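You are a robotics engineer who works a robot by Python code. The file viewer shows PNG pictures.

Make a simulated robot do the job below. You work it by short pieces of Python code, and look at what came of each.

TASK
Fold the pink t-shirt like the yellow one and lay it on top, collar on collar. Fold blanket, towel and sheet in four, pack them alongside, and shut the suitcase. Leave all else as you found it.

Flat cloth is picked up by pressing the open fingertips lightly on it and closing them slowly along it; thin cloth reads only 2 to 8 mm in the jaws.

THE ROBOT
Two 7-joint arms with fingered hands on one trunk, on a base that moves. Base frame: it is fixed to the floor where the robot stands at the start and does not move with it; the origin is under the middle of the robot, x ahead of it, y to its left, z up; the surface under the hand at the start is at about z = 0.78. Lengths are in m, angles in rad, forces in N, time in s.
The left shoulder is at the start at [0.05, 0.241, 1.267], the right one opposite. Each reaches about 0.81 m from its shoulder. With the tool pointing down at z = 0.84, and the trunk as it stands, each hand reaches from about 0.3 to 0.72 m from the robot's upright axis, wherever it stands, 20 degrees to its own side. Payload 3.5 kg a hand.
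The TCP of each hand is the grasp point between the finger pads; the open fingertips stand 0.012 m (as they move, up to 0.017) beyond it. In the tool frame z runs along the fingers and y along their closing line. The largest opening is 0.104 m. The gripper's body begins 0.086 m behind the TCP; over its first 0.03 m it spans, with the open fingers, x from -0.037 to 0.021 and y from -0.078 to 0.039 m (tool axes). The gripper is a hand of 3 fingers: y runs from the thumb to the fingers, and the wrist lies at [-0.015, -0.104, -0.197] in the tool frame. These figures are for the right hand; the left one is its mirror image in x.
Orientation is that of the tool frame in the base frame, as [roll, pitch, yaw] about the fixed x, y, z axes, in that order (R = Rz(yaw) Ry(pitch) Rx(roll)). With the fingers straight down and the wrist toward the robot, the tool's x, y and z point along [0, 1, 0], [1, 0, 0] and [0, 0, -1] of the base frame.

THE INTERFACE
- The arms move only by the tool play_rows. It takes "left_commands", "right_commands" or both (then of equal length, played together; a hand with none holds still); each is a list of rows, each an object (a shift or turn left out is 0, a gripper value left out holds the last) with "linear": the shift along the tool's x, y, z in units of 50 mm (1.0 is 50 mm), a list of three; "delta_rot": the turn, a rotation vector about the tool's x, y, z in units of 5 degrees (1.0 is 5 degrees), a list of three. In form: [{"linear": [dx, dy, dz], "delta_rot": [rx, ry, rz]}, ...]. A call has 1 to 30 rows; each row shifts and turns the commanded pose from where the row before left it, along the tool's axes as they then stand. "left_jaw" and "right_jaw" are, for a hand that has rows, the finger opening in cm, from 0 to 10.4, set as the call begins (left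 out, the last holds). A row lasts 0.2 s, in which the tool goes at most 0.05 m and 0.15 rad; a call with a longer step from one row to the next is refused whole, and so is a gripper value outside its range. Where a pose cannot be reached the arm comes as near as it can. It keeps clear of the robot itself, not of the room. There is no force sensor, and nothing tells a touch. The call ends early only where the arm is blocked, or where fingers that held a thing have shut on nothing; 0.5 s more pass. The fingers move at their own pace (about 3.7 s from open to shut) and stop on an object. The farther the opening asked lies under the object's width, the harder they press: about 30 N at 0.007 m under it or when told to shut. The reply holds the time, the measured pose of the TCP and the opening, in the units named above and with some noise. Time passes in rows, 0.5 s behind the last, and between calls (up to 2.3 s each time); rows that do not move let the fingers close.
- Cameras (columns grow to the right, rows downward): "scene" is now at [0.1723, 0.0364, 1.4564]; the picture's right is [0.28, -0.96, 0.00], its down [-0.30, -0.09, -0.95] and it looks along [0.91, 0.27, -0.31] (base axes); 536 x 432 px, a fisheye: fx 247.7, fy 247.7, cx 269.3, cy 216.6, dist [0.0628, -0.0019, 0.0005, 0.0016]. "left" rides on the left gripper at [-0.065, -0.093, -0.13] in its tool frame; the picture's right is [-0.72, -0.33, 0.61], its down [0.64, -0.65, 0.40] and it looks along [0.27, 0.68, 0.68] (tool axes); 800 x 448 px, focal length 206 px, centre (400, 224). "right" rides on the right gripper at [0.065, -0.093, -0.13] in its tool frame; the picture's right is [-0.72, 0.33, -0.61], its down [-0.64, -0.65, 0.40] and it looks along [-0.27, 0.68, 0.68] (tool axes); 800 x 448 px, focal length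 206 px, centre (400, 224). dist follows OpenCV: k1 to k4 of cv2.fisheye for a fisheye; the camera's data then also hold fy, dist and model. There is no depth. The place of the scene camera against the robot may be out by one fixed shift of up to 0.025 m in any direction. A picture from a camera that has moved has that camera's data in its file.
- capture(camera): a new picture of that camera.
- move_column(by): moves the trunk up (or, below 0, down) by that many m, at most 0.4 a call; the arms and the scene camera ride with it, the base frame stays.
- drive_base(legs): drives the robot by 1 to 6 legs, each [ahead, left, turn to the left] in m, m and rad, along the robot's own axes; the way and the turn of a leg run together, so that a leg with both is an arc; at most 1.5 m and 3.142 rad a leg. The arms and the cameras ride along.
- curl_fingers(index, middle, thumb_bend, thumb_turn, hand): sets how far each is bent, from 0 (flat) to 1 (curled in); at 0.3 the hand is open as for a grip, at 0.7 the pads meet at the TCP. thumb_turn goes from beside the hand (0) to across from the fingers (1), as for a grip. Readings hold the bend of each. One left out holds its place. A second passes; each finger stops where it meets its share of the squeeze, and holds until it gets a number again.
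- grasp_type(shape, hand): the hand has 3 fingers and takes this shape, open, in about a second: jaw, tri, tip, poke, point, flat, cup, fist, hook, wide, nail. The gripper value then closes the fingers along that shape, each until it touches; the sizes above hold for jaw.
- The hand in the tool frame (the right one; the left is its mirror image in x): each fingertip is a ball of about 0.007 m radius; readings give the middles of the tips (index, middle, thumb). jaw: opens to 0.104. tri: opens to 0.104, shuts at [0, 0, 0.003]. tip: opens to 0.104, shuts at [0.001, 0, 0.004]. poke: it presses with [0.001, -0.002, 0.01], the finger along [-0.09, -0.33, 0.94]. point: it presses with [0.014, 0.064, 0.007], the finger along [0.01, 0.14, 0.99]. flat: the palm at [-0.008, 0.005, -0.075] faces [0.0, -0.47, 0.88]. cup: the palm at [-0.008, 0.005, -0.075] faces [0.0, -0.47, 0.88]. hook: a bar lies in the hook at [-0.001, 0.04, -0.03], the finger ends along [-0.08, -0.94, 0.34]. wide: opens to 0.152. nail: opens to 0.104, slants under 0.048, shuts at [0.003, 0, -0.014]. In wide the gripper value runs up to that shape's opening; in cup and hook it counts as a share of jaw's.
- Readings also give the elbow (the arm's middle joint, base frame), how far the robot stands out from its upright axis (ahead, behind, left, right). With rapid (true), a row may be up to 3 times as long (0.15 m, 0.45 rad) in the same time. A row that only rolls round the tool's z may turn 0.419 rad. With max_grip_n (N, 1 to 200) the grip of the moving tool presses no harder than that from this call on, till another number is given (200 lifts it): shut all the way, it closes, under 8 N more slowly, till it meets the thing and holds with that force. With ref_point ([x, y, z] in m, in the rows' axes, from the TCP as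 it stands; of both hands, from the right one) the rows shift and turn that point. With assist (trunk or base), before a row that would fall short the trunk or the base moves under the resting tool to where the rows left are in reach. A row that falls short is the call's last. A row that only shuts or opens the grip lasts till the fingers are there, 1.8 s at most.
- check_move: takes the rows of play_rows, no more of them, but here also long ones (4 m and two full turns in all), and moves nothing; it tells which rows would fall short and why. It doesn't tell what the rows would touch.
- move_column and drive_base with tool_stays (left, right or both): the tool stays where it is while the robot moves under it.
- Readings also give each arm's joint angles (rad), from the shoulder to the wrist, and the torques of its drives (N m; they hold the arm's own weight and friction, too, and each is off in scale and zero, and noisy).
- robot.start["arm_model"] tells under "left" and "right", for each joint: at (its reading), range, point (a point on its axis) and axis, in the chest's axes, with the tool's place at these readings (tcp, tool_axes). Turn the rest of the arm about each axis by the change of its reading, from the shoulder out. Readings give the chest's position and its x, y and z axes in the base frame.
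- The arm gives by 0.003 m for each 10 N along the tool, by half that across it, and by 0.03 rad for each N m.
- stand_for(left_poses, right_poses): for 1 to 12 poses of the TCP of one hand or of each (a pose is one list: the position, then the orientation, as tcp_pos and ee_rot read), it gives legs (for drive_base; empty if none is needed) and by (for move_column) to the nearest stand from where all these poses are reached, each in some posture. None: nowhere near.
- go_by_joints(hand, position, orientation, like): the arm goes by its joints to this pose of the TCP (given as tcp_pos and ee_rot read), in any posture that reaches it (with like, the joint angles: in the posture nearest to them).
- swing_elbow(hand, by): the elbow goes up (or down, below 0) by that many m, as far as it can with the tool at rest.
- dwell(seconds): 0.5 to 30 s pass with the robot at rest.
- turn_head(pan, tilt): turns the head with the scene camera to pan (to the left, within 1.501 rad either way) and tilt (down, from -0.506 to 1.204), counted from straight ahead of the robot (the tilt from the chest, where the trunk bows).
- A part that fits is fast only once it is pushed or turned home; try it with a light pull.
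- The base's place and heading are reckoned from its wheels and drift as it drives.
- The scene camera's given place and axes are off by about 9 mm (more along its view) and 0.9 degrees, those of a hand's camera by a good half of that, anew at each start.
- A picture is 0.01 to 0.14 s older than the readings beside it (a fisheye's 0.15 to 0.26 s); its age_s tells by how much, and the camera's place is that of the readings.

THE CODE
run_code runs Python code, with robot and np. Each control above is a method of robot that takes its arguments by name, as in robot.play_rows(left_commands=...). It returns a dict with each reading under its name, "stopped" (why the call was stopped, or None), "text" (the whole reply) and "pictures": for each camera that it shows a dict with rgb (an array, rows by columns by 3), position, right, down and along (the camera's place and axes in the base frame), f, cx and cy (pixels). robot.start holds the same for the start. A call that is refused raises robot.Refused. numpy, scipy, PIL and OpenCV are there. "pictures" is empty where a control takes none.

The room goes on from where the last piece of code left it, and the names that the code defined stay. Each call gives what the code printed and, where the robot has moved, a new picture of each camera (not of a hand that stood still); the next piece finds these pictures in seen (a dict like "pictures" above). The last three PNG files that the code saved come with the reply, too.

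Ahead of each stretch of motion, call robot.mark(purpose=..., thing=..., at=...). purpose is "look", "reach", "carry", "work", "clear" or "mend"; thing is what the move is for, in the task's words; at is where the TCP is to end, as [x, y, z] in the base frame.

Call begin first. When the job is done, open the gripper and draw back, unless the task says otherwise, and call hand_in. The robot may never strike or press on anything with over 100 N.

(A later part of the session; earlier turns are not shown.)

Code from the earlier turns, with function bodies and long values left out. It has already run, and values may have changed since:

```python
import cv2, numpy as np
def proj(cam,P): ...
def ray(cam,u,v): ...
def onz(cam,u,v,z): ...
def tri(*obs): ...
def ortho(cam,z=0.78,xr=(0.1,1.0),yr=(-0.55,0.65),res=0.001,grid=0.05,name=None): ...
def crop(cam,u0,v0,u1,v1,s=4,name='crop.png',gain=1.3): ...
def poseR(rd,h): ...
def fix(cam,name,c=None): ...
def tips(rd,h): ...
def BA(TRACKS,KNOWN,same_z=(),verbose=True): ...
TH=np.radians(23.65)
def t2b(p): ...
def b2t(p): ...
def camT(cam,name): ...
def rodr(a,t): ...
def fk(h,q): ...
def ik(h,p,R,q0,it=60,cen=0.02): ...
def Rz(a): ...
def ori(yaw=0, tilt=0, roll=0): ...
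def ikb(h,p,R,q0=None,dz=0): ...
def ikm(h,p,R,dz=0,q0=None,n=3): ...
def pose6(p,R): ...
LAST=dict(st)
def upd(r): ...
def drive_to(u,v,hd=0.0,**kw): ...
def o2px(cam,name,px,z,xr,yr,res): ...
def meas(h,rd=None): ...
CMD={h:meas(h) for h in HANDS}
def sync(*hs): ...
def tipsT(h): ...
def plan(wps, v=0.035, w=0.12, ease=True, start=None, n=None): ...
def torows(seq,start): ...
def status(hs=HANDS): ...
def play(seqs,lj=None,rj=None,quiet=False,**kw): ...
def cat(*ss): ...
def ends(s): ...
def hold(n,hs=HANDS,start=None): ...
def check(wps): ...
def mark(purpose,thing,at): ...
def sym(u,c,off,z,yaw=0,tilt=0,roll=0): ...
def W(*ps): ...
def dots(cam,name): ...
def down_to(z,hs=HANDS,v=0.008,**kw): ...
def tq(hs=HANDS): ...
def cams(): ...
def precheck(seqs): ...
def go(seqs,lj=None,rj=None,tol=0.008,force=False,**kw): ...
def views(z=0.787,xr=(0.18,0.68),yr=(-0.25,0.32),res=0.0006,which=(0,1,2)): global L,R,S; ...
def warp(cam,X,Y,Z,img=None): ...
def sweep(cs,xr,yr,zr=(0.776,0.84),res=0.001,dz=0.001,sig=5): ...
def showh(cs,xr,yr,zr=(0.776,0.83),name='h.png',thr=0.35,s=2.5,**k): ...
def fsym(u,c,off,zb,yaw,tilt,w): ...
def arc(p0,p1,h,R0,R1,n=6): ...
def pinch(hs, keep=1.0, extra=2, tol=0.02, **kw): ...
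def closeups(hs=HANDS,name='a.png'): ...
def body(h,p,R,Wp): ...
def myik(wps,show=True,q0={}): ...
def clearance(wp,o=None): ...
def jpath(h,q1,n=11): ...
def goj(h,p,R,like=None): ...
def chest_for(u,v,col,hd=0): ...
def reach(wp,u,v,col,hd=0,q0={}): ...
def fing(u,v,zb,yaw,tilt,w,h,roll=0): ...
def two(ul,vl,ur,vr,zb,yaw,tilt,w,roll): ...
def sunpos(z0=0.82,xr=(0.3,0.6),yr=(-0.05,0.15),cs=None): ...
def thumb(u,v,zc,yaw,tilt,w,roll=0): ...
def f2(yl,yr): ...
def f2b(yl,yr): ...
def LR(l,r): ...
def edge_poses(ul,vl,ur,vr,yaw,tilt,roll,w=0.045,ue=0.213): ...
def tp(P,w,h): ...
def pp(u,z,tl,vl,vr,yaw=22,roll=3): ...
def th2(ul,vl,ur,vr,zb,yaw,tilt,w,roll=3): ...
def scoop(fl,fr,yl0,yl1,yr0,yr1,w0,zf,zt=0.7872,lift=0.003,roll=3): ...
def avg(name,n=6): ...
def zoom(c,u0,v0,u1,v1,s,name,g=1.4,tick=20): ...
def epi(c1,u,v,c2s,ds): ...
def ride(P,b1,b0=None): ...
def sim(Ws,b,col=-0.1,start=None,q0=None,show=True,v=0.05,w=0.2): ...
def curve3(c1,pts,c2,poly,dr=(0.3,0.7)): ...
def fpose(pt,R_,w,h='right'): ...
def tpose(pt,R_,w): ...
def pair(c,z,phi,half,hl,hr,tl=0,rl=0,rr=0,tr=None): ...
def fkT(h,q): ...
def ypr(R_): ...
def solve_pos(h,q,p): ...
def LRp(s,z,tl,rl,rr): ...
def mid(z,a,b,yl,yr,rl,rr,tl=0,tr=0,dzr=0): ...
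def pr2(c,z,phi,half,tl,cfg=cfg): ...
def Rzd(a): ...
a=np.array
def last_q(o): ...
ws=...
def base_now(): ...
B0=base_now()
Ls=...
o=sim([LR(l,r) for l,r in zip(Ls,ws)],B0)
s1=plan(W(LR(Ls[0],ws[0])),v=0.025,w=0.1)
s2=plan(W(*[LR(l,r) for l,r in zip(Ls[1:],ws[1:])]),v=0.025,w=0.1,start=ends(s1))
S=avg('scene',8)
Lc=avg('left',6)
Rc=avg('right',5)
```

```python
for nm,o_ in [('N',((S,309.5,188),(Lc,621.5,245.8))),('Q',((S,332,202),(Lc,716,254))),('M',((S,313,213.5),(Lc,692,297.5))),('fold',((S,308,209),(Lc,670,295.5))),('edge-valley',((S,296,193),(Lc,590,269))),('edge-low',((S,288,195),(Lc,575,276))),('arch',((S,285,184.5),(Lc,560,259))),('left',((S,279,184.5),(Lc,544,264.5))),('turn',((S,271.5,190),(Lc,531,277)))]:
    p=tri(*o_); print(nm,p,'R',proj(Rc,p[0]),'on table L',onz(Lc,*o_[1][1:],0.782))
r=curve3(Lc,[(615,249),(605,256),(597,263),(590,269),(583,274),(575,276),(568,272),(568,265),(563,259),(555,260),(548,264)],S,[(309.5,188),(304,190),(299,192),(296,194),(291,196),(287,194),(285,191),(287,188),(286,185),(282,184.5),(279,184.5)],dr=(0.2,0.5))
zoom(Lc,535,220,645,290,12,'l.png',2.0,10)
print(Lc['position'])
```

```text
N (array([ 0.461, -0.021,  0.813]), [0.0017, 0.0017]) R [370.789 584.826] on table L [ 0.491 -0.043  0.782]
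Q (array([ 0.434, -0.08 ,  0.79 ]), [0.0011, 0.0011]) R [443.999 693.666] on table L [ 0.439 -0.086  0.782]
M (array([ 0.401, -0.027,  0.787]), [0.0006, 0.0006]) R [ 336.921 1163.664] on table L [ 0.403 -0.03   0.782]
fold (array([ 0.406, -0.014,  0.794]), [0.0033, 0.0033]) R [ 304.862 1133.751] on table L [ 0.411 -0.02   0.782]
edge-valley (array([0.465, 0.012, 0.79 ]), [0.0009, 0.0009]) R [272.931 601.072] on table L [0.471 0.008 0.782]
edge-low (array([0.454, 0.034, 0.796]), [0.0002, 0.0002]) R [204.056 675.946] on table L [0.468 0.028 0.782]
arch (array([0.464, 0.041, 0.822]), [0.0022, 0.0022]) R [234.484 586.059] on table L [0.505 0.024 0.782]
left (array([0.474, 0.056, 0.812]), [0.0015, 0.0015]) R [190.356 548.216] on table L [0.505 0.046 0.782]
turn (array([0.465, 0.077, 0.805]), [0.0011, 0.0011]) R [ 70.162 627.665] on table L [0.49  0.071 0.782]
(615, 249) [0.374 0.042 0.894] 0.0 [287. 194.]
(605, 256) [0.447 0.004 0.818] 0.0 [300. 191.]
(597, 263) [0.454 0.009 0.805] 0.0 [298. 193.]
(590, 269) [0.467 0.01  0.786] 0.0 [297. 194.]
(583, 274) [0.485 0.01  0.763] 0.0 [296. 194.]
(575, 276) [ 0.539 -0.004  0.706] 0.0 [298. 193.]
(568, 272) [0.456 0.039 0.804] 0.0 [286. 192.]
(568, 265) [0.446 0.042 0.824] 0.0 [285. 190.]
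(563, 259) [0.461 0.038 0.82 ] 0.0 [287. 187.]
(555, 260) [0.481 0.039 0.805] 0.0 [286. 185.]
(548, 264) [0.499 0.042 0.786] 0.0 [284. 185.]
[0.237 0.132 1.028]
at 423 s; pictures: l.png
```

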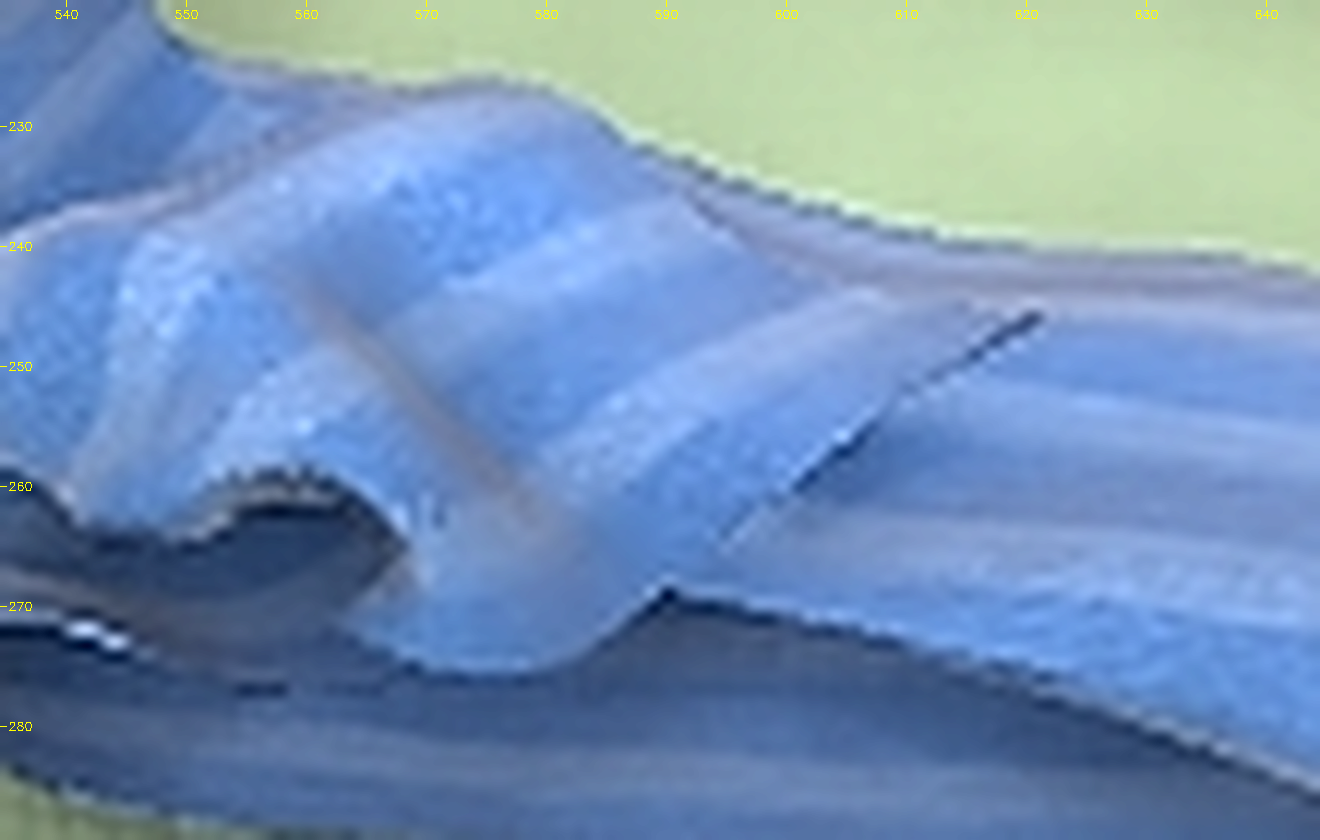

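```python
b=(-0.05,-0.04,0)
Rs=(a([0.58,0.014,0.905]),ori(30,18,22))
Rl=ori(18,38,0)
lg=tpose(a([0.455,0.003,0.80]),Rl,0.04); lpre=tpose(a([0.405,-0.008,0.835]),Rl,0.04)
print(lg[0],lpre[0],tp(lg,0.04,'left'))
lm=(a([0.39,0.09,0.90]),ori(15,33,-9))
o=sim([LR(CMD['left'],CMD['right']),LR(lm,(Rs[0],ori(15,24,15))),LR(lpre,Rs),LR(lg,Rs)],b)
print(last_q(o)); print(o[0]['left'][-1][3])
```

```text
[0.475 0.009 0.82 ] [ 0.425 -0.002  0.855] [array([0.499, 0.011, 0.834]), array([0.494, 0.027, 0.833]), array([0.455, 0.003, 0.8  ])]
   l  2 -- -- -- --  5 22 34 37 49
   r 41 33 32 44 55 63 61 51 39 39
   c  6  6  6  7  7  7  6  5  5  6
{'left': array([ 0.54,  0.12, -1.11,  1.68, -0.89, -1.51,  1.38]), 'right': array([ 1.81,  0.22, -2.17,  1.27,  0.6 , -0.07,  1.71])}
[[ 0.026  0.134  1.165]
 [ 0.026  0.201  1.165]
 [ 0.06   0.211  1.082]
 [ 0.151  0.21   0.889]
 [ 0.199  0.131  0.879]
 [ 0.276 -0.039  0.911]
 [ 0.327 -0.023  0.897]]
at 423 s; pictures: none, as the robot has not moved
```

```python
R1=(a([0.578,0.012,0.905]),ori(25,32,15))
L1=(a([0.41,0.075,0.885]),ori(16,36,-6))
o=sim([LR((a([0.385,0.165,0.93]),ori(13,30,-16)),(R1[0],ori(10,33,11))),LR(L1,R1)],B0); print(last_q(o))
q0={h:o[0][h][-1][0] for h in o[0]}
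for b in [(-0.07,-0.03,0),(-0.085,-0.03,-3)]:
    Rs=(a([0.578,0.012,0.905]),ori(32,22,22))
    o2=sim([LR(L1,R1),LR(lpre,Rs),LR(lg,Rs)],b,start=LR(L1,R1),q0=q0); print(last_q(o2))
```

```text
l 22 25 32 28 24
   r 51 51 54 61 76
   c  7  9 11 10  6
{'left': array([ 1.62,  0.07, -2.09,  1.76,  0.22, -1.77,  2.25]), 'right': array([ 1.54,  0.39, -1.8 ,  1.06, -0.35, -0.03,  2.16])}
   l  6  7  9 20
   r 49 48 48 48
   c  5  4  5  5
{'left': array([ 1.54, -0.04, -2.27,  1.59,  0.29, -1.8 ,  2.38]), 'right': array([ 1.73,  0.26, -2.08,  1.19, -0.15,  0.02,  2.32])}
   l  5  8 11 21
   r 51 51 51 51
   c  5  4  5  5
{'left': array([ 1.54,  0.02, -2.26,  1.6 ,  0.28, -1.8 ,  2.38]), 'right': array([ 1.69,  0.13, -2.05,  0.97, -0.17,  0.15,  2.32])}
at 423 s; pictures: none, as the robot has not moved
```

```python
print(Rc['position'])
for b in [(-0.085,-0.03,-3),(-0.095,-0.03,-8),(-0.08,0.0,-10),(-0.09,0.02,-14)]:
    Rs=(a([0.578,0.012,0.905]),ori(8,6,16))
    lm=(a([0.40,0.12,0.915]),ori(14,32,-12))
    print(b)
    o2=sim([LR(CMD['left'],CMD['right']),LR(lm,(Rs[0],ori(0,16,12))),LR(lpre,Rs),LR(lg,Rs)],b); print(last_q(o2), o2[0]['left'][0][0])
```

```text
[0.442 0.092 0.958]
(-0.085, -0.03, -3)
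   l  4 -- -- --  3 15  5 25 34 47
   r 36 28 26 34 42 45 46 46 45 45
   c  6  6  6  6  6  5  5  6  8  8
{'left': array([ 0.65,  0.14, -1.13,  1.6 , -0.8 , -1.53,  1.44]), 'right': array([ 1.56,  0.05, -1.59,  1.03,  0.96, -0.78,  1.09])} [ 1.76   0.986 -2.103  2.468 -0.04  -1.384  2.144]
(-0.095, -0.03, -8)
   l  4 -- -- -- -- -- 10  4 27 34 47
   r 33 23 13  9 17 24 26 26 24 22 22
   c  6  6  6  6  6  6  6  5  6  8  8
{'left': array([ 0.59,  0.2 , -1.03,  1.66, -0.82, -1.53,  1.42]), 'right': array([ 1.52, -0.17, -1.48,  0.71,  1.04, -0.74,  0.82])} [ 1.76   0.996 -2.104  2.467 -0.038 -1.389  2.146]
(-0.08, 0.0, -10)
   l  2 -- -- -- -- --  8 29 34 36 48
   r 36 27 20 18 26 32 35 34 33 32 32
   c  6  6  6  6  6  6  6  5  6  8  8
{'left': array([ 0.51,  0.11, -0.95,  1.65, -0.95, -1.52,  1.37]), 'right': array([ 1.49, -0.08, -1.45,  0.89,  0.97, -0.79,  0.87])} [ 1.747  0.968 -2.101  2.491 -0.039 -1.449  2.159]
(-0.09, 0.02, -14)
   l  2 -- -- -- -- --  5 27 34 36 47
   r 34 24 15 11 16 23 25 24 21 18 18
   c  6  6  6  5  6  6  6  5  6  8  8
{'left': array([ 0.49,  0.09, -0.89,  1.62, -0.97, -1.53,  1.36]), 'right': array([ 1.53, -0.22, -1.5 ,  0.64,  1.18, -0.7 ,  0.64])} [ 1.745  0.968 -2.101  2.493 -0.038 -1.465  2.163]
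at 423 s; pictures: none, as the robot has not moved
```

```python
for b in [(-0.08,0.055,0),(-0.07,0.05,0)]:
    st=ride(CMD,b); st['right']=CMD['right']
    Rs=(a([0.578,0.012,0.905]),ori(10,5,18))
    Rl=ori(14,38,0)
    lg=tpose(a([0.455,0.003,0.80]),Rl,0.04); lpre=tpose(a([0.405,-0.006,0.835]),Rl,0.04)
    l0=(st['left'][0]+a([-0.005,-0.005,-0.015]),ori(12,30,-16))
    lm=(a([0.425,0.09,0.885]),ori(13,34,-8))
    print(b,st['left'][0])
    o2=sim([LR(l0,(Rs[0],ori(0,18,12))),LR(lm,Rs),LR(lpre,Rs),LR(lg,Rs)],b,start=st); print(last_q(o2))
```

```text
(-0.08, 0.055, 0) [0.444 0.179 0.945]
   l 21 22 27 19 13 12 11 26
   r 55 56 54 45 41 41 41 41
   c  7  9  9  8  7  7  8  8
{'left': array([ 1.26, -0.13, -1.93,  1.31, -0.06, -1.72,  2.01]), 'right': array([ 1.88,  0.32, -2.15,  1.31,  1.25, -0.42,  1.27])}
(-0.07, 0.05, 0) [0.454 0.174 0.945]
   l 21 22 26 16 10 10  9 24
   r 55 56 55 48 43 43 43 43
   c  6  8  8  8  7  7  8  8
{'left': array([ 1.31, -0.13, -2.  ,  1.37,  0.02, -1.76,  2.07]), 'right': array([ 1.88,  0.34, -2.13,  1.37,  1.17, -0.45,  1.35])}
at 423 s; pictures: none, as the robot has not moved
```

```python
mark('reach','sheet corner',[0.475,0.005,0.82])
drive_to(-0.075,0.045,0.0,tool_stays='right'); sync(); B0=base_now()
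print(B0,CMD['left'][0],CMD['right'][0])
Rs=(a([0.578,0.012,0.905]),ori(10,5,18))
Rl=ori(10,38,0)
lpre=tpose(a([0.405,-0.004,0.835]),Rl,0.04)
l0=(CMD['left'][0]+a([-0.005,-0.005,-0.015]),ori(10,30,-16))
lm=(a([0.425,0.09,0.885]),ori(10,34,-8))
ws_=[LR(l0,(Rs[0],ori(0,18,12))),LR(lm,Rs),LR(lpre,Rs)]
o2=sim(ws_,B0)
go(plan(W(*ws_),v=0.028,w=0.11),lj=4.0)
print(LAST['right_joint angles'],LAST['left_joint angles'],LAST['right_fingertips'])
```

```text
base [-0.079  0.045] 0.01
(-0.07937444162474958, 0.045349730062694105, 0.013156938902998405) [0.448 0.17  0.945] [0.579 0.016 0.905]
   l 22 23 29 20 13 11
   r 56 58 54 44 44 44
   c  6  8  8  8  7  8
t 427.8 rows 13
  left p [ 0.425 -0.     0.855] err mm [ 0.2  0.1 -0.1] rot err deg [ 0.1 -0.1  0.2] w 0.0382 tips z [0.868 0.868 0.835] bend [0.55, 0.55, 0.56, 1.0]
  right p [0.578 0.012 0.905] err mm [ 0.3 -0.3 -0.4] rot err deg [-0.1 -0.1  0.1] w 0.0 tips z [0.904 0.897 0.901] bend [0.71, 0.71, 0.7, 1.0]
[1.845, 0.335, -2.082, 1.335, 1.169, -0.476, 1.311] [1.346, -0.084, -1.981, 1.639, -0.007, -1.92, 2.03] [[0.0053, -0.0012, 0.0026], [-0.0106, -0.0006, 0.005], [-0.0028, -0.0075, 0.0024]]
at 428 s; pictures: scene, right, left
```

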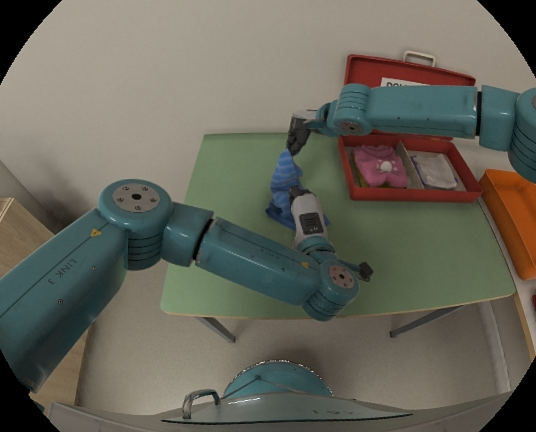

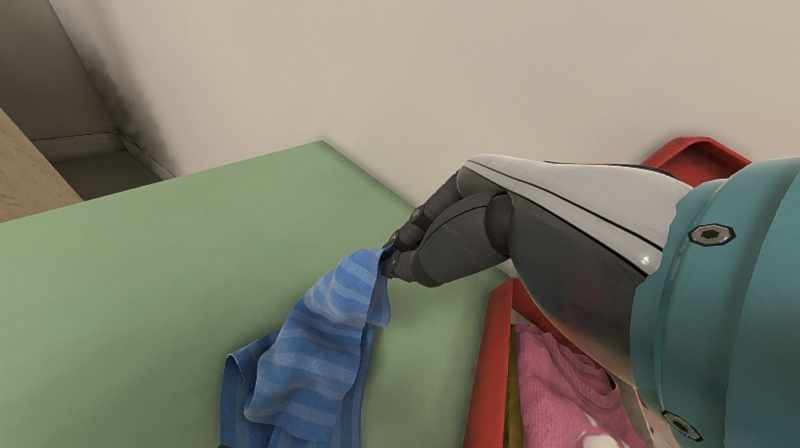

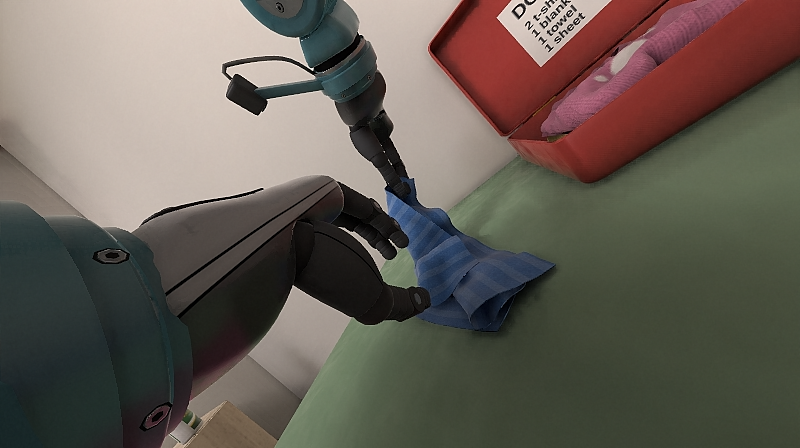

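```python
Lprev=Lc; Sprev=S
S=avg('scene',8); Lc=avg('left',8); Rc=avg('right',6)
zoom(S,255,140,345,235,10,'s.png',1.8,5)
zoom(Rc,205,235,410,448,4.8,'r.png',1.7,20)
zoom(Lc,375,170,565,340,6.4,'l.png',2.3,10)
print(Lc['position'],Rc['position'])
```

```text
[ 0.285 -0.092  0.899] [0.47  0.01  1.032]
at 428 s; pictures: s.png, r.png, l.png
```

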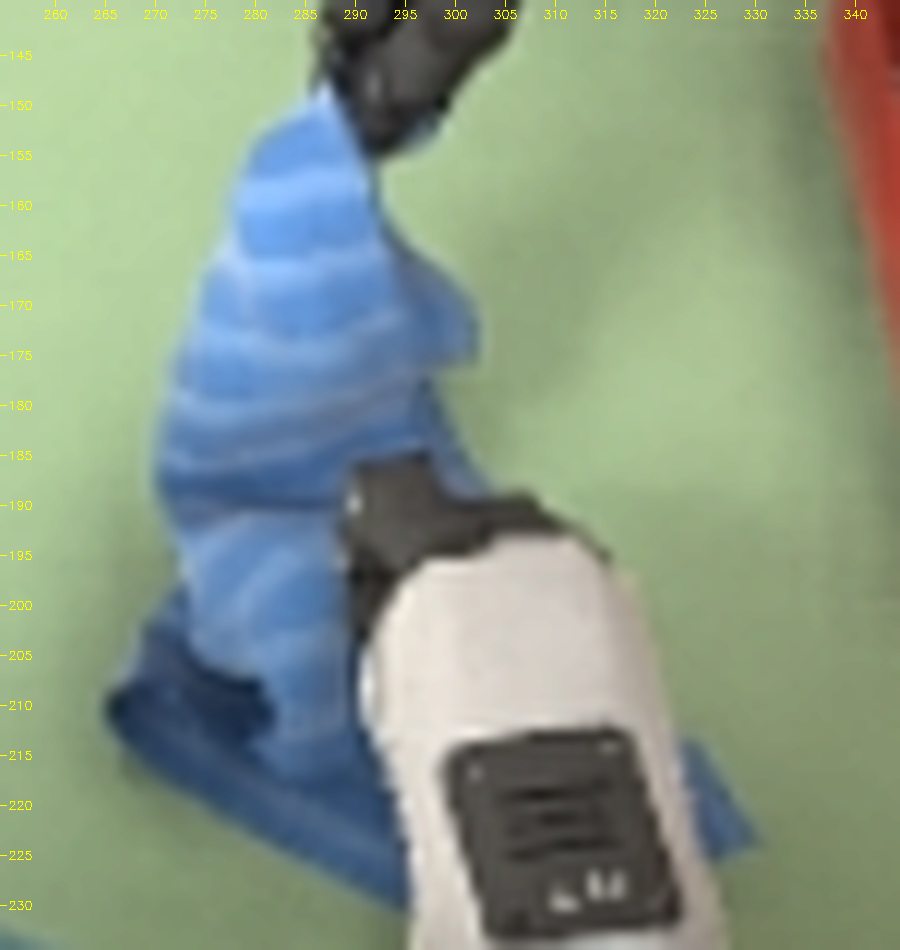

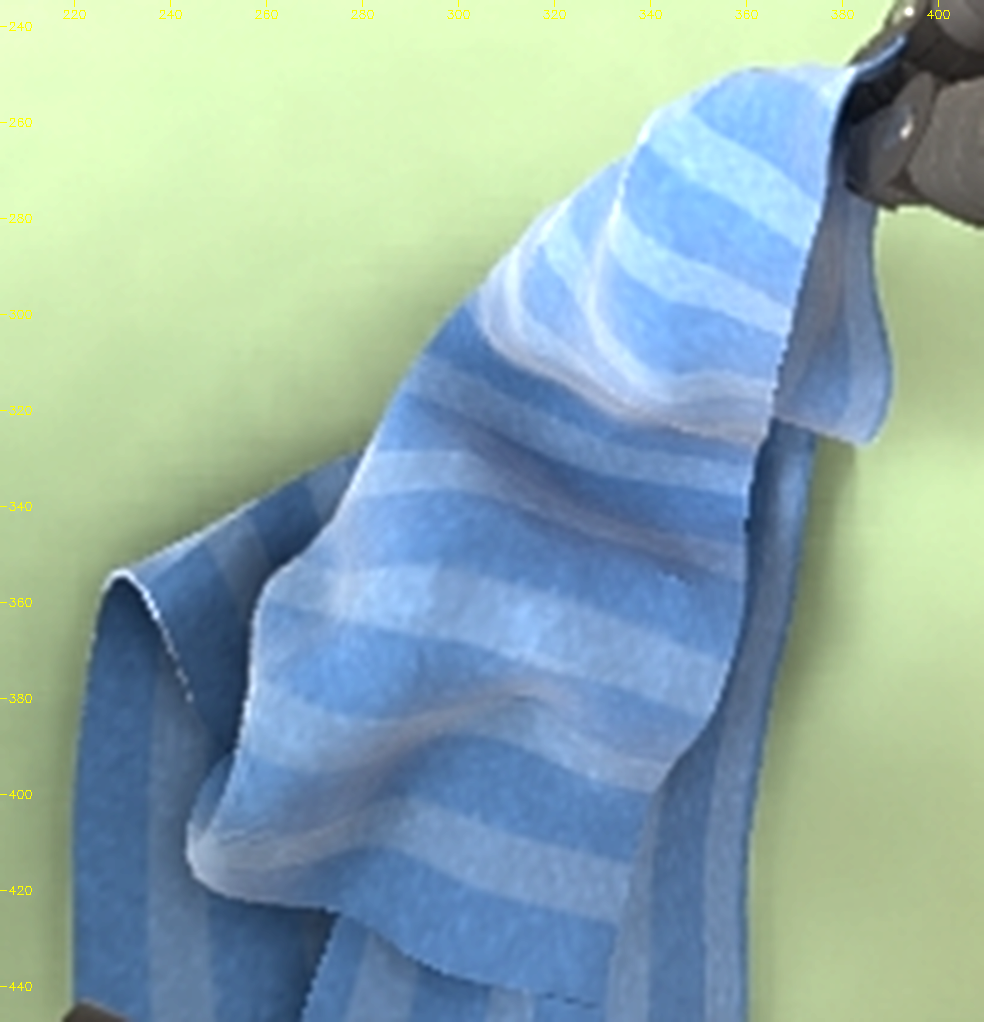

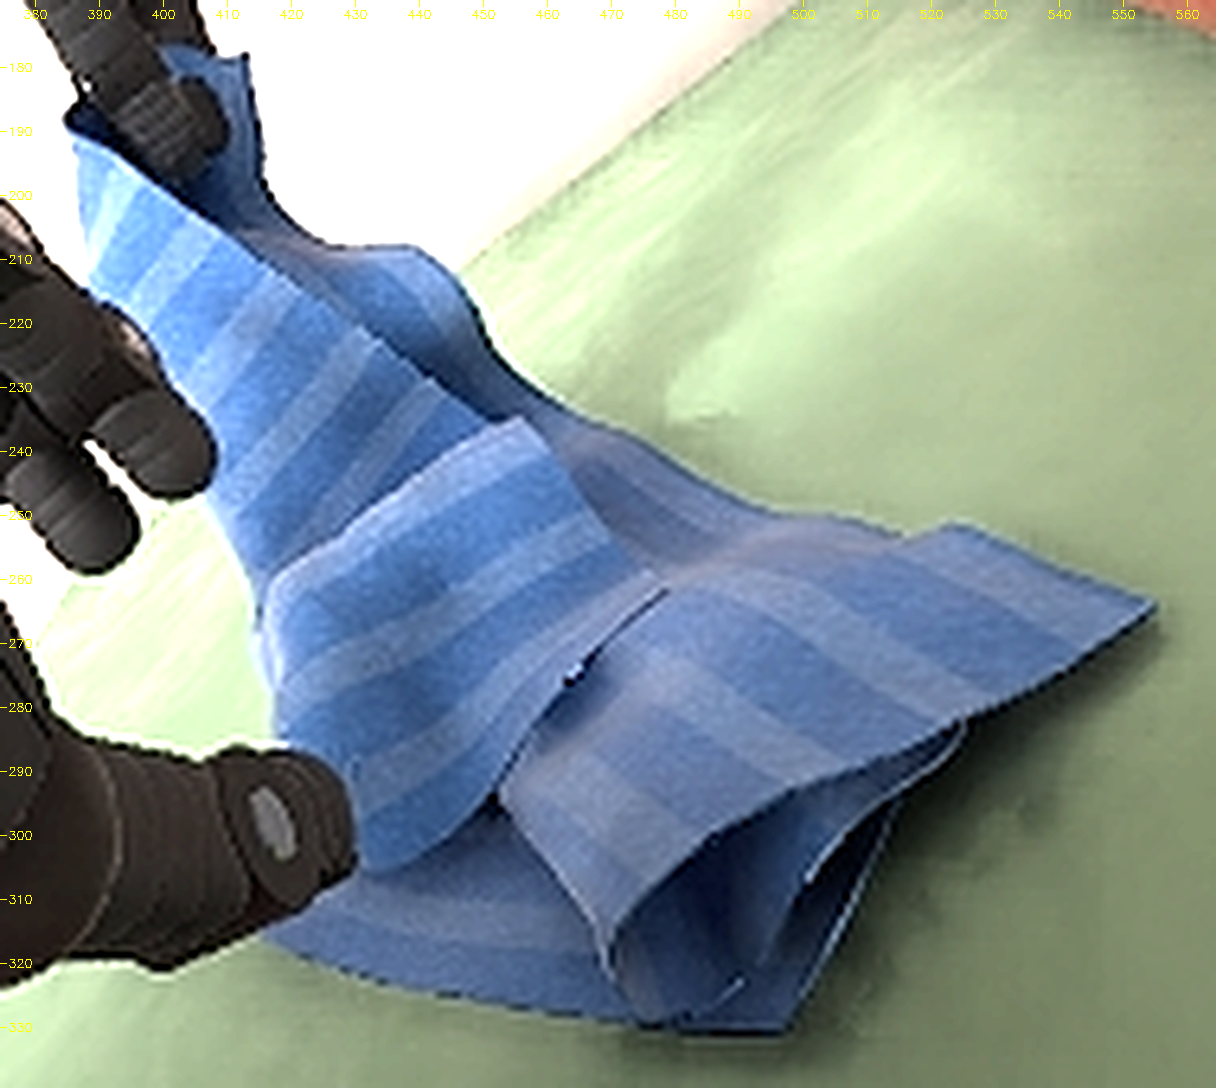

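```python
print('N',tri((Lc,479,261.5),(Rc,330,444)))
r=curve3(Rc,[(320,442),(310,440),(298,437),(288,431),(275,424),(262,423),(250,421),(244,413)],Lc,[(479,261.5),(470,269),(463,276),(457,285),(452,293),(445,300),(438,304),(431,306),(427,302)],dr=(0.15,0.3))
print('hem')
r=curve3(Rc,[(333,425),(337,410),(342,398),(353,383),(358,365),(360,350)],Lc,[(479,261.5),(472,256),(466,248),(461,241),(456,235),(450,236)],dr=(0.15,0.3))
print('fan left boundary',tri((Lc,453,293),(Rc,275,425)))
print('fan mouth',tri((Lc,470,317),(Lprev,672,287)),tri((Lc,486,300),(Lprev,679,272)),tri((Lc,555,264),(Lprev,716,254)))
print(tipsT('left'), [proj(Lc,p) for p in tipsT('left')])
```

```text
N (array([ 0.478, -0.033,  0.794]), [0.0008, 0.0008])
(320, 442) [ 0.475 -0.026  0.794] 0.1 [474. 266.]
(310, 440) [ 0.473 -0.019  0.794] 0.1 [468. 271.]
(298, 437) [ 0.47  -0.01   0.793] 0.2 [462. 277.]
(288, 431) [ 0.469 -0.001  0.79 ] 0.2 [457. 284.]
(275, 424) [0.467 0.01  0.785] 0.1 [452. 293.]
(262, 423) [0.463 0.019 0.785] 0.1 [446. 300.]
(250, 421) [0.46  0.027 0.787] 0.2 [438. 304.]
(244, 413) [0.461 0.034 0.787] 0.1 [433. 305.]
hem
(333, 425) [ 0.487 -0.028  0.799] 0.1 [472. 256.]
(337, 410) [ 0.496 -0.025  0.795] 0.1 [471. 255.]
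(342, 398) [ 0.504 -0.024  0.798] 0.1 [468. 251.]
(353, 383) [ 0.513 -0.023  0.816] 0.0 [457. 236.]
(358, 365) [ 0.526 -0.019  0.814] 0.1 [456. 235.]
(360, 350) [ 0.538 -0.014  0.811] 0.1 [455. 235.]
fan left boundary (array([0.467, 0.009, 0.785]), [0.0004, 0.0004])
fan mouth (array([ 0.408, -0.019,  0.797]), [0.0008, 0.0008]) (array([ 0.418, -0.035,  0.798]), [0.0008, 0.0008]) (array([ 0.439, -0.086,  0.782]), [0.0001, 0.0001])
[[ 0.451 -0.002  0.868]
 [ 0.446  0.015  0.868]
 [ 0.407 -0.005  0.835]] [array([402.012, 238.217]), array([389.028, 250.715]), array([420.596, 293.923])]
at 428 s; pictures: none, as the robot has not moved
```

```python
print('edge hump',tri((Lc,523,251),(Lprev,666,243),(Sprev,326,192.5)))
print('edge valley',tri((Lc,515,253.5),(Lprev,655,244.5),(Sprev,323,191.5)))
print('2nd fold',tri((Lc,526,284),(Lprev,696,270)))
print('M',tri((Lc,498,330.5),(Lprev,692,297.5)))
r=curve3(Lprev,[(700,250),(680,245),(640,242),(620,240),(600,236)],Lc,[(555,264),(523,251),(515,253.5),(495,249),(475,238),(460,232)],dr=(0.25,0.5))
print('bottom edge',[onz(Lc,*p,0.782) for p in [(470,329),(440,324),(420,319)]],[onz(Lprev,*p,0.782) for p in [(620,295),(560,288)]])
o1=ortho(Lprev,z=0.785,xr=(0.36,0.60),yr=(-0.16,0.12),res=0.0005,grid=0.02,name='a.png')
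o2=ortho(Sprev,z=0.785,xr=(0.36,0.60),yr=(-0.16,0.12),res=0.0005,grid=0.02,name='b.png')
o3=ortho(Lc,z=0.785,xr=(0.36,0.60),yr=(-0.16,0.12),res=0.0005,grid=0.02,name='c.png')
```

```text
edge hump (array([ 0.47 , -0.071,  0.785]), [0.0007, 0.0013, 0.0019])
edge valley (array([ 0.475, -0.064,  0.784]), [0.0008, 0.0015, 0.002])
2nd fold (array([ 0.432, -0.061,  0.781]), [0.0021, 0.0021])
M (array([ 0.404, -0.031,  0.781]), [0.0005, 0.0005])
(700, 250) [ 0.448 -0.081  0.784] 0.3 [544. 259.]
(680, 245) [ 0.459 -0.075  0.787] 0.1 [530. 254.]
(640, 242) [ 0.484 -0.058  0.784] 0.1 [507. 252.]
(620, 240) [ 0.501 -0.05   0.782] 0.1 [498. 250.]
(600, 236) [ 0.522 -0.041  0.781] 0.1 [489. 245.]
bottom edge [array([ 0.416, -0.008,  0.782]), array([0.436, 0.026, 0.782]), array([0.458, 0.058, 0.782])] [array([0.426, 0.011, 0.782]), array([0.457, 0.052, 0.782])]
at 428 s; pictures: a.png, b.png, c.png
```

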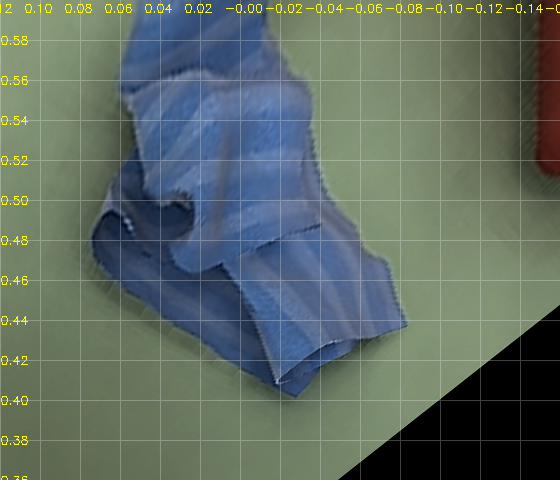

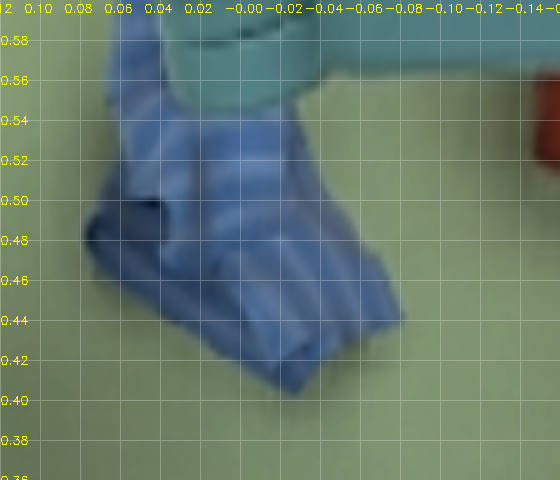

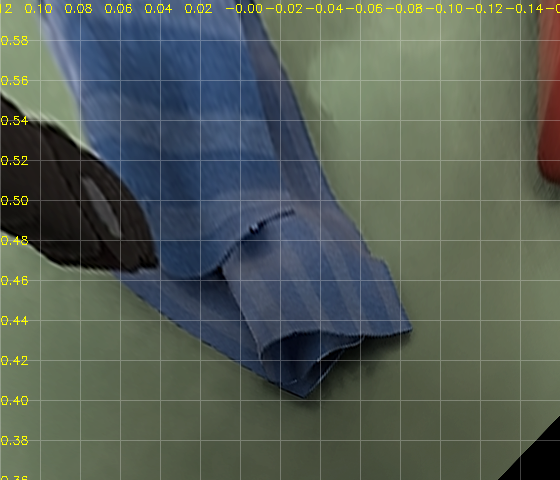

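```python
Rq=ori(22,9,4)
qpre=tpose(a([0.446,-0.069,0.812]),Rq,0.045)
print(qpre[0],tp(qpre,0.045,'right'))
Lw=(a([0.42,0.13,0.885]),ori(-12,18,-12))
l1=(a([0.41,0.03,0.875]),ori(4,33,-4)); l2=(a([0.41,0.08,0.885]),ori(-4,26,-8))
r1=(a([0.598,0.02,0.865]),ori(10,16,16)); r2=(a([0.575,-0.025,0.895]),ori(15,10,14)); r3=(a([0.51,-0.055,0.875]),ori(20,9,8))
o=sim([LR(l1,r1),LR(l2,r2),LR(Lw,r3),LR(Lw,qpre)],B0); print(last_q(o))
```

```text
[ 0.474 -0.058  0.82 ] [array([ 0.499, -0.041,  0.821]), array([ 0.506, -0.057,  0.82 ]), array([ 0.447, -0.069,  0.812])]
   l 16 36 31 30 32 32
   r 56 47 38 40 42 44
   c  4  6 10 14 15 14
{'left': array([ 1.69,  0.75, -2.03,  2.19,  0.15, -0.99,  1.89]), 'right': array([ 1.71,  0.61, -2.12,  1.8 ,  0.41, -0.65,  1.58])}
at 428 s; pictures: none, as the robot has not moved
```

```python
r1=(a([0.598,0.02,0.862]),ori(10,11,16))
l1=(a([0.408,0.05,0.878]),ori(2,30,-5))
mark('clear','sheet',r1[0])
go(plan(W(LR(l1,r1)),v=0.022,w=0.1))
s0=plan(W(LR(l2,(r1[0]+a([0.0,-0.002,0.002]),r1[1]))),n=4)
s1=plan(W(LR((a([0.415,0.11,0.885]),ori(-9,21,-10)),r2),LR(Lw,r3),LR(Lw,qpre)),v=0.025,w=0.1,start=ends(s0))
mark('reach','sheet corner',qpre[0])
go(cat(s0,s1),rj=4.5,lj=4.5)
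print(LAST['right_joint angles'],LAST['left_joint angles'])
S=avg('scene',6); Lc=avg('left',5); Rc=avg('right',5)
ortho(S,z=0.785,xr=(0.34,0.68),yr=(-0.18,0.16),res=0.0005,grid=0.02,name='a.png')
ortho(Rc,z=0.785,xr=(0.34,0.68),yr=(-0.18,0.16),res=0.0005,grid=0.02,name='b.png');
```

```text
t 429.4 rows 5
  left p [0.407 0.05  0.878] err mm [-0.5  0.1  0. ] rot err deg [-0.   0.2 -0.2] w 0.0382 tips z [0.888 0.886 0.861] bend [0.55, 0.55, 0.56, 1.0]
  right p [0.599 0.02  0.862] err mm [ 0.7 -0.1  0.1] rot err deg [0.1 0.  0.1] w 0.0 tips z [0.861 0.854 0.858] bend [0.71, 0.71, 0.7, 1.0]
t 432.8 rows 15
  left p [0.42  0.13  0.885] err mm [-0.   0.2  0. ] rot err deg [-0.1  0.   0. ] w 0.0436 tips z [0.891 0.888 0.872] bend [0.53, 0.53, 0.53, 1.0]
  right p [ 0.474 -0.058  0.819] err mm [-0.   0.1 -0.5] rot err deg [0.1 0.1 0.3] w 0.0439 tips z [0.82  0.819 0.812] bend [0.52, 0.52, 0.53, 1.0]
[1.676, 0.634, -2.091, 1.819, 0.405, -0.665, 1.557] [1.604, 0.771, -1.946, 2.204, 0.15, -1.007, 1.826]
at 433 s; pictures: scene, right, left, a.png, b.png
```

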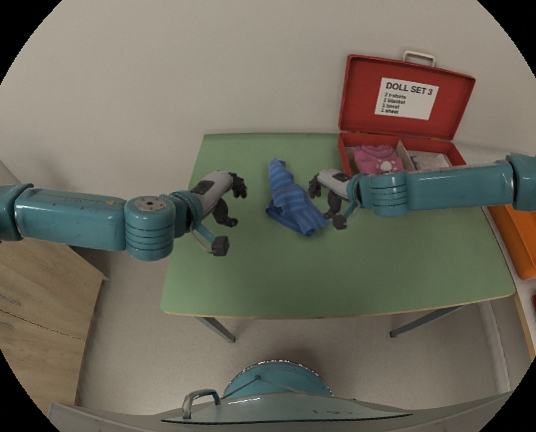

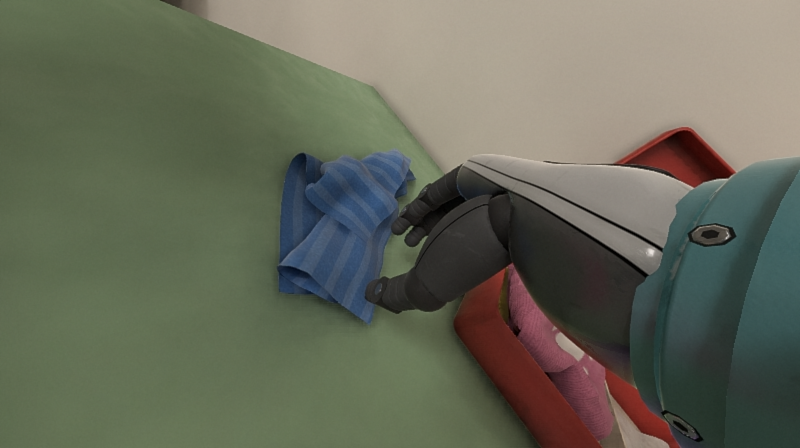

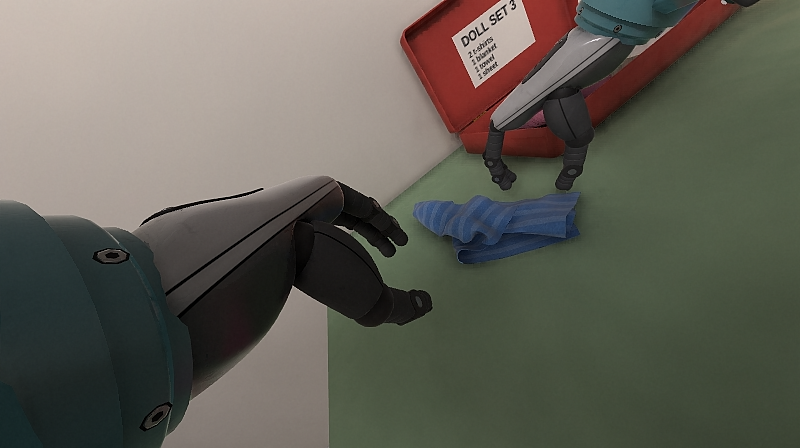

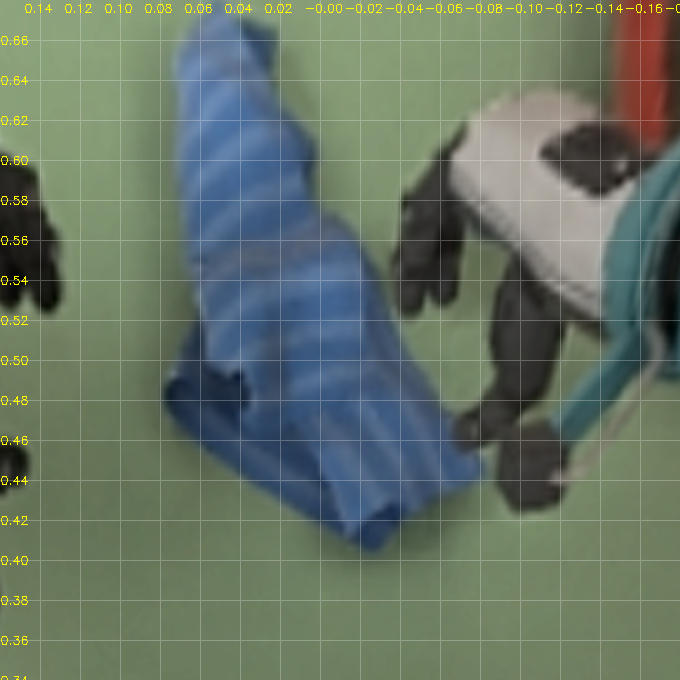

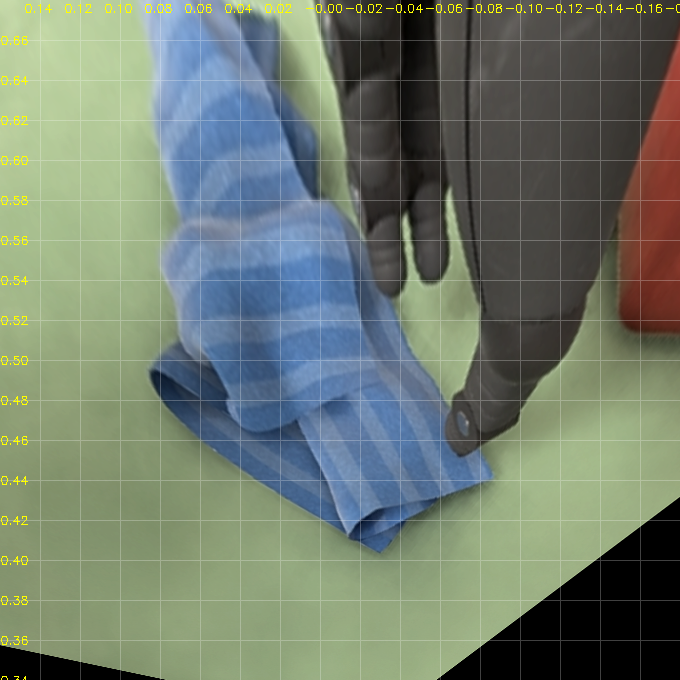

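```python
p0=tpose(a([0.449,-0.070,0.7885]),ori(22,10,4),0.045)
p1=tpose(a([0.436,-0.125,0.7882]),ori(26,11,4),0.045)
p2=tpose(a([0.418,-0.185,0.7882]),ori(30,11,4),0.045)
for p in (p0,p1,p2): print(p[0],tp(p,0.045,'right'))
mark('work','sheet',p2[0])
s0=plan({'right':[p0]},v=0.012)
s1=plan({'right':[p1,p2]},v=0.016,start=ends(s0))
go(cat(s0,hold(1,hs=('right',),start=ends(s0)),s1),tol=0.012)
S=avg('scene',6); Lc=avg('left',5); Rc=avg('right',5)
ortho(S,z=0.783,xr=(0.32,0.68),yr=(-0.26,0.12),res=0.0005,grid=0.02,name='a.png')
ortho(Rc,z=0.783,xr=(0.32,0.68),yr=(-0.26,0.12),res=0.0005,grid=0.02,name='b.png');
```

```text
[ 0.477 -0.059  0.797] [array([ 0.502, -0.042,  0.799]), array([ 0.509, -0.058,  0.797]), array([ 0.45 , -0.07 ,  0.789])]
[ 0.463 -0.112  0.797] [array([ 0.487, -0.093,  0.8  ]), array([ 0.494, -0.109,  0.798]), array([ 0.436, -0.125,  0.788])]
[ 0.444 -0.17   0.797] [array([ 0.466, -0.15 ,  0.8  ]), array([ 0.475, -0.165,  0.798]), array([ 0.418, -0.185,  0.788])]
t 435.9 rows 13
  right p [ 0.444 -0.17   0.798] err mm [-0.3  0.2  1.2] rot err deg [0.1 0.3 0.1] w 0.0446 tips z [0.8   0.799 0.79 ] bend [0.52, 0.52, 0.53, 1.0]
at 436 s; pictures: scene, right, a.png, b.png
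```

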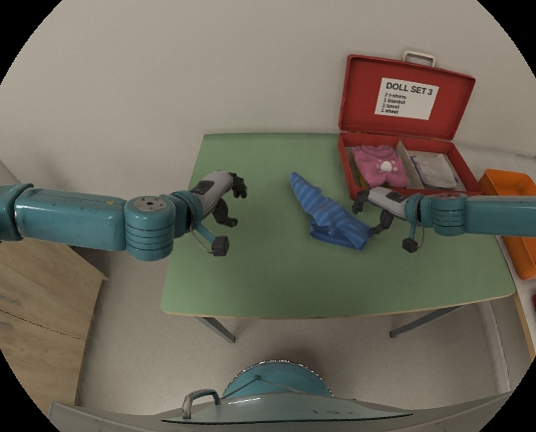

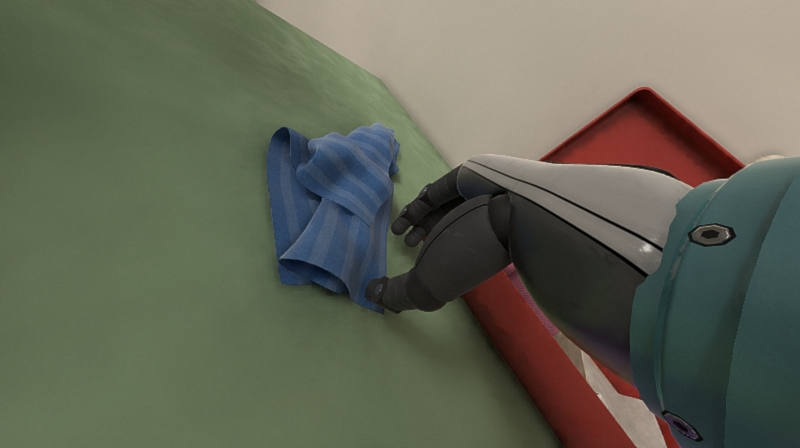

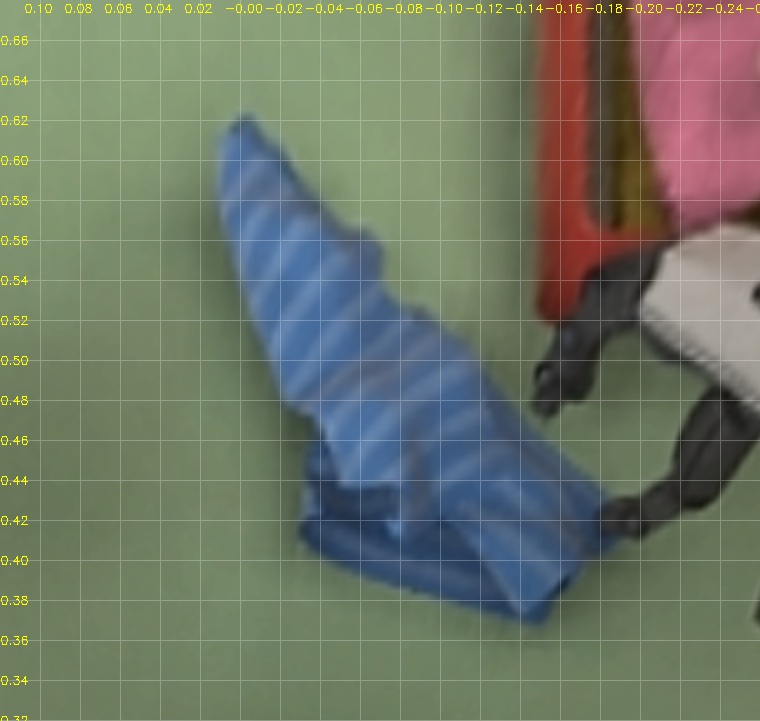

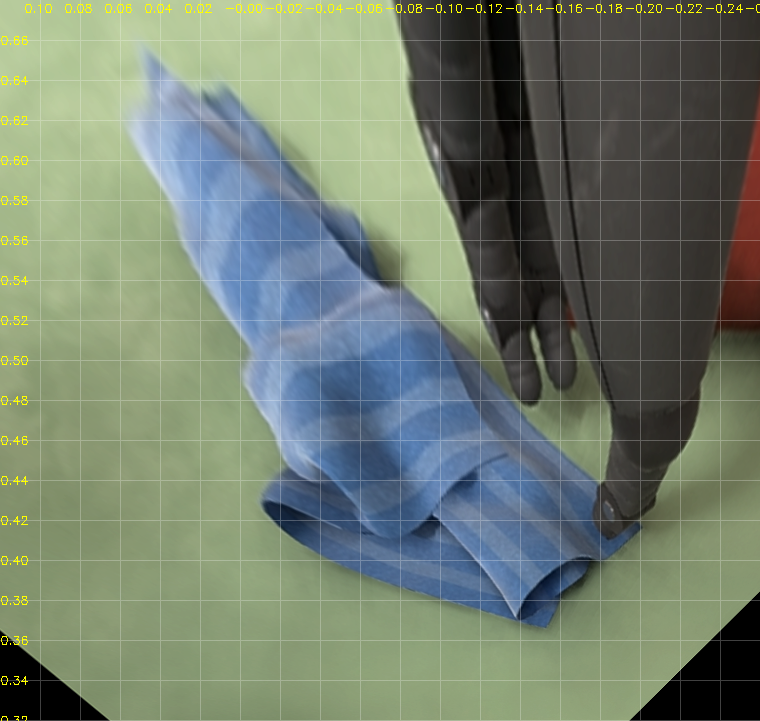

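```python
Rl=ori(-28,26,-14)
lp=tpose(a([0.403,-0.056,0.7882]),Rl,0.045); lup=(lp[0]+a([-0.004,0.015,0.035]),Rl)
r0=CMD['right']
lmid=tpose(a([0.41,0.03,0.7882]),ori(-24,24,-12),0.045); rmid=tpose(a([0.416,-0.17,0.7882]),ori(28,11,5),0.045)
lend=tpose(a([0.452,0.093,0.7882]),ori(-20,22,-10),0.045); rend=tpose(a([0.41,-0.11,0.7882]),ori(22,11,5),0.045)
print(lp[0],tp(lp,0.045,'left'))
o=sim([LR(lup,r0),LR(lp,r0),LR(lmid,rmid),LR(lend,rend)],B0); print(last_q(o))
```

```text
[ 0.427 -0.068  0.804] [array([ 0.448, -0.087,  0.816]), array([ 0.457, -0.073,  0.811]), array([ 0.403, -0.056,  0.788])]
   l 39 49 60 65 62 64 62 61 60
   r 36 36 36 36 36 38 40 45 52
   c 19 14 10  7  4  6 11 13 13
{'left': array([ 1.44,  0.54, -1.96,  1.74, -0.09, -0.72,  1.89]), 'right': array([ 1.55,  0.82, -2.04,  1.93,  0.2 , -0.65,  1.58])}
at 436 s; pictures: none, as the robot has not moved
```

```python
mark('work','sheet',lend[0])
lv=(a([0.425,0.03,0.87]),ori(-20,22,-13))
s0=plan(W(LR(lv,r0),LR(lup,r0),LR(lp,r0)),v=0.024)
s1=plan(W(LR(lmid,rmid),LR(lend,rend)),v=0.016,start=ends(s0))
go(cat(s0,hold(1,start=ends(s0)),s1),tol=0.012)
S=avg('scene',6); Lc=avg('left',5); Rc=avg('right',5)
ortho(S,z=0.783,xr=(0.32,0.76),yr=(-0.2,0.24),res=0.0005,grid=0.02,name='a.png')
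ortho(Rc,z=0.783,xr=(0.32,0.76),yr=(-0.2,0.24),res=0.0005,grid=0.02,name='b.png');
```

```text
t 441.5 rows 26
  left p [0.478 0.084 0.804] err mm [0.1 0.1 1.5] rot err deg [0.1 0.  0.1] w 0.0446 tips z [0.812 0.809 0.789] bend [0.53, 0.53, 0.54, 1.0]
  right p [ 0.437 -0.1    0.798] err mm [-0.4 -0.5  0.9] rot err deg [-0.1 -0.   0. ] w 0.0454 tips z [0.8   0.799 0.788] bend [0.52, 0.52, 0.52, 1.0]
at 442 s; pictures: scene, right, left, a.png, b.png
```

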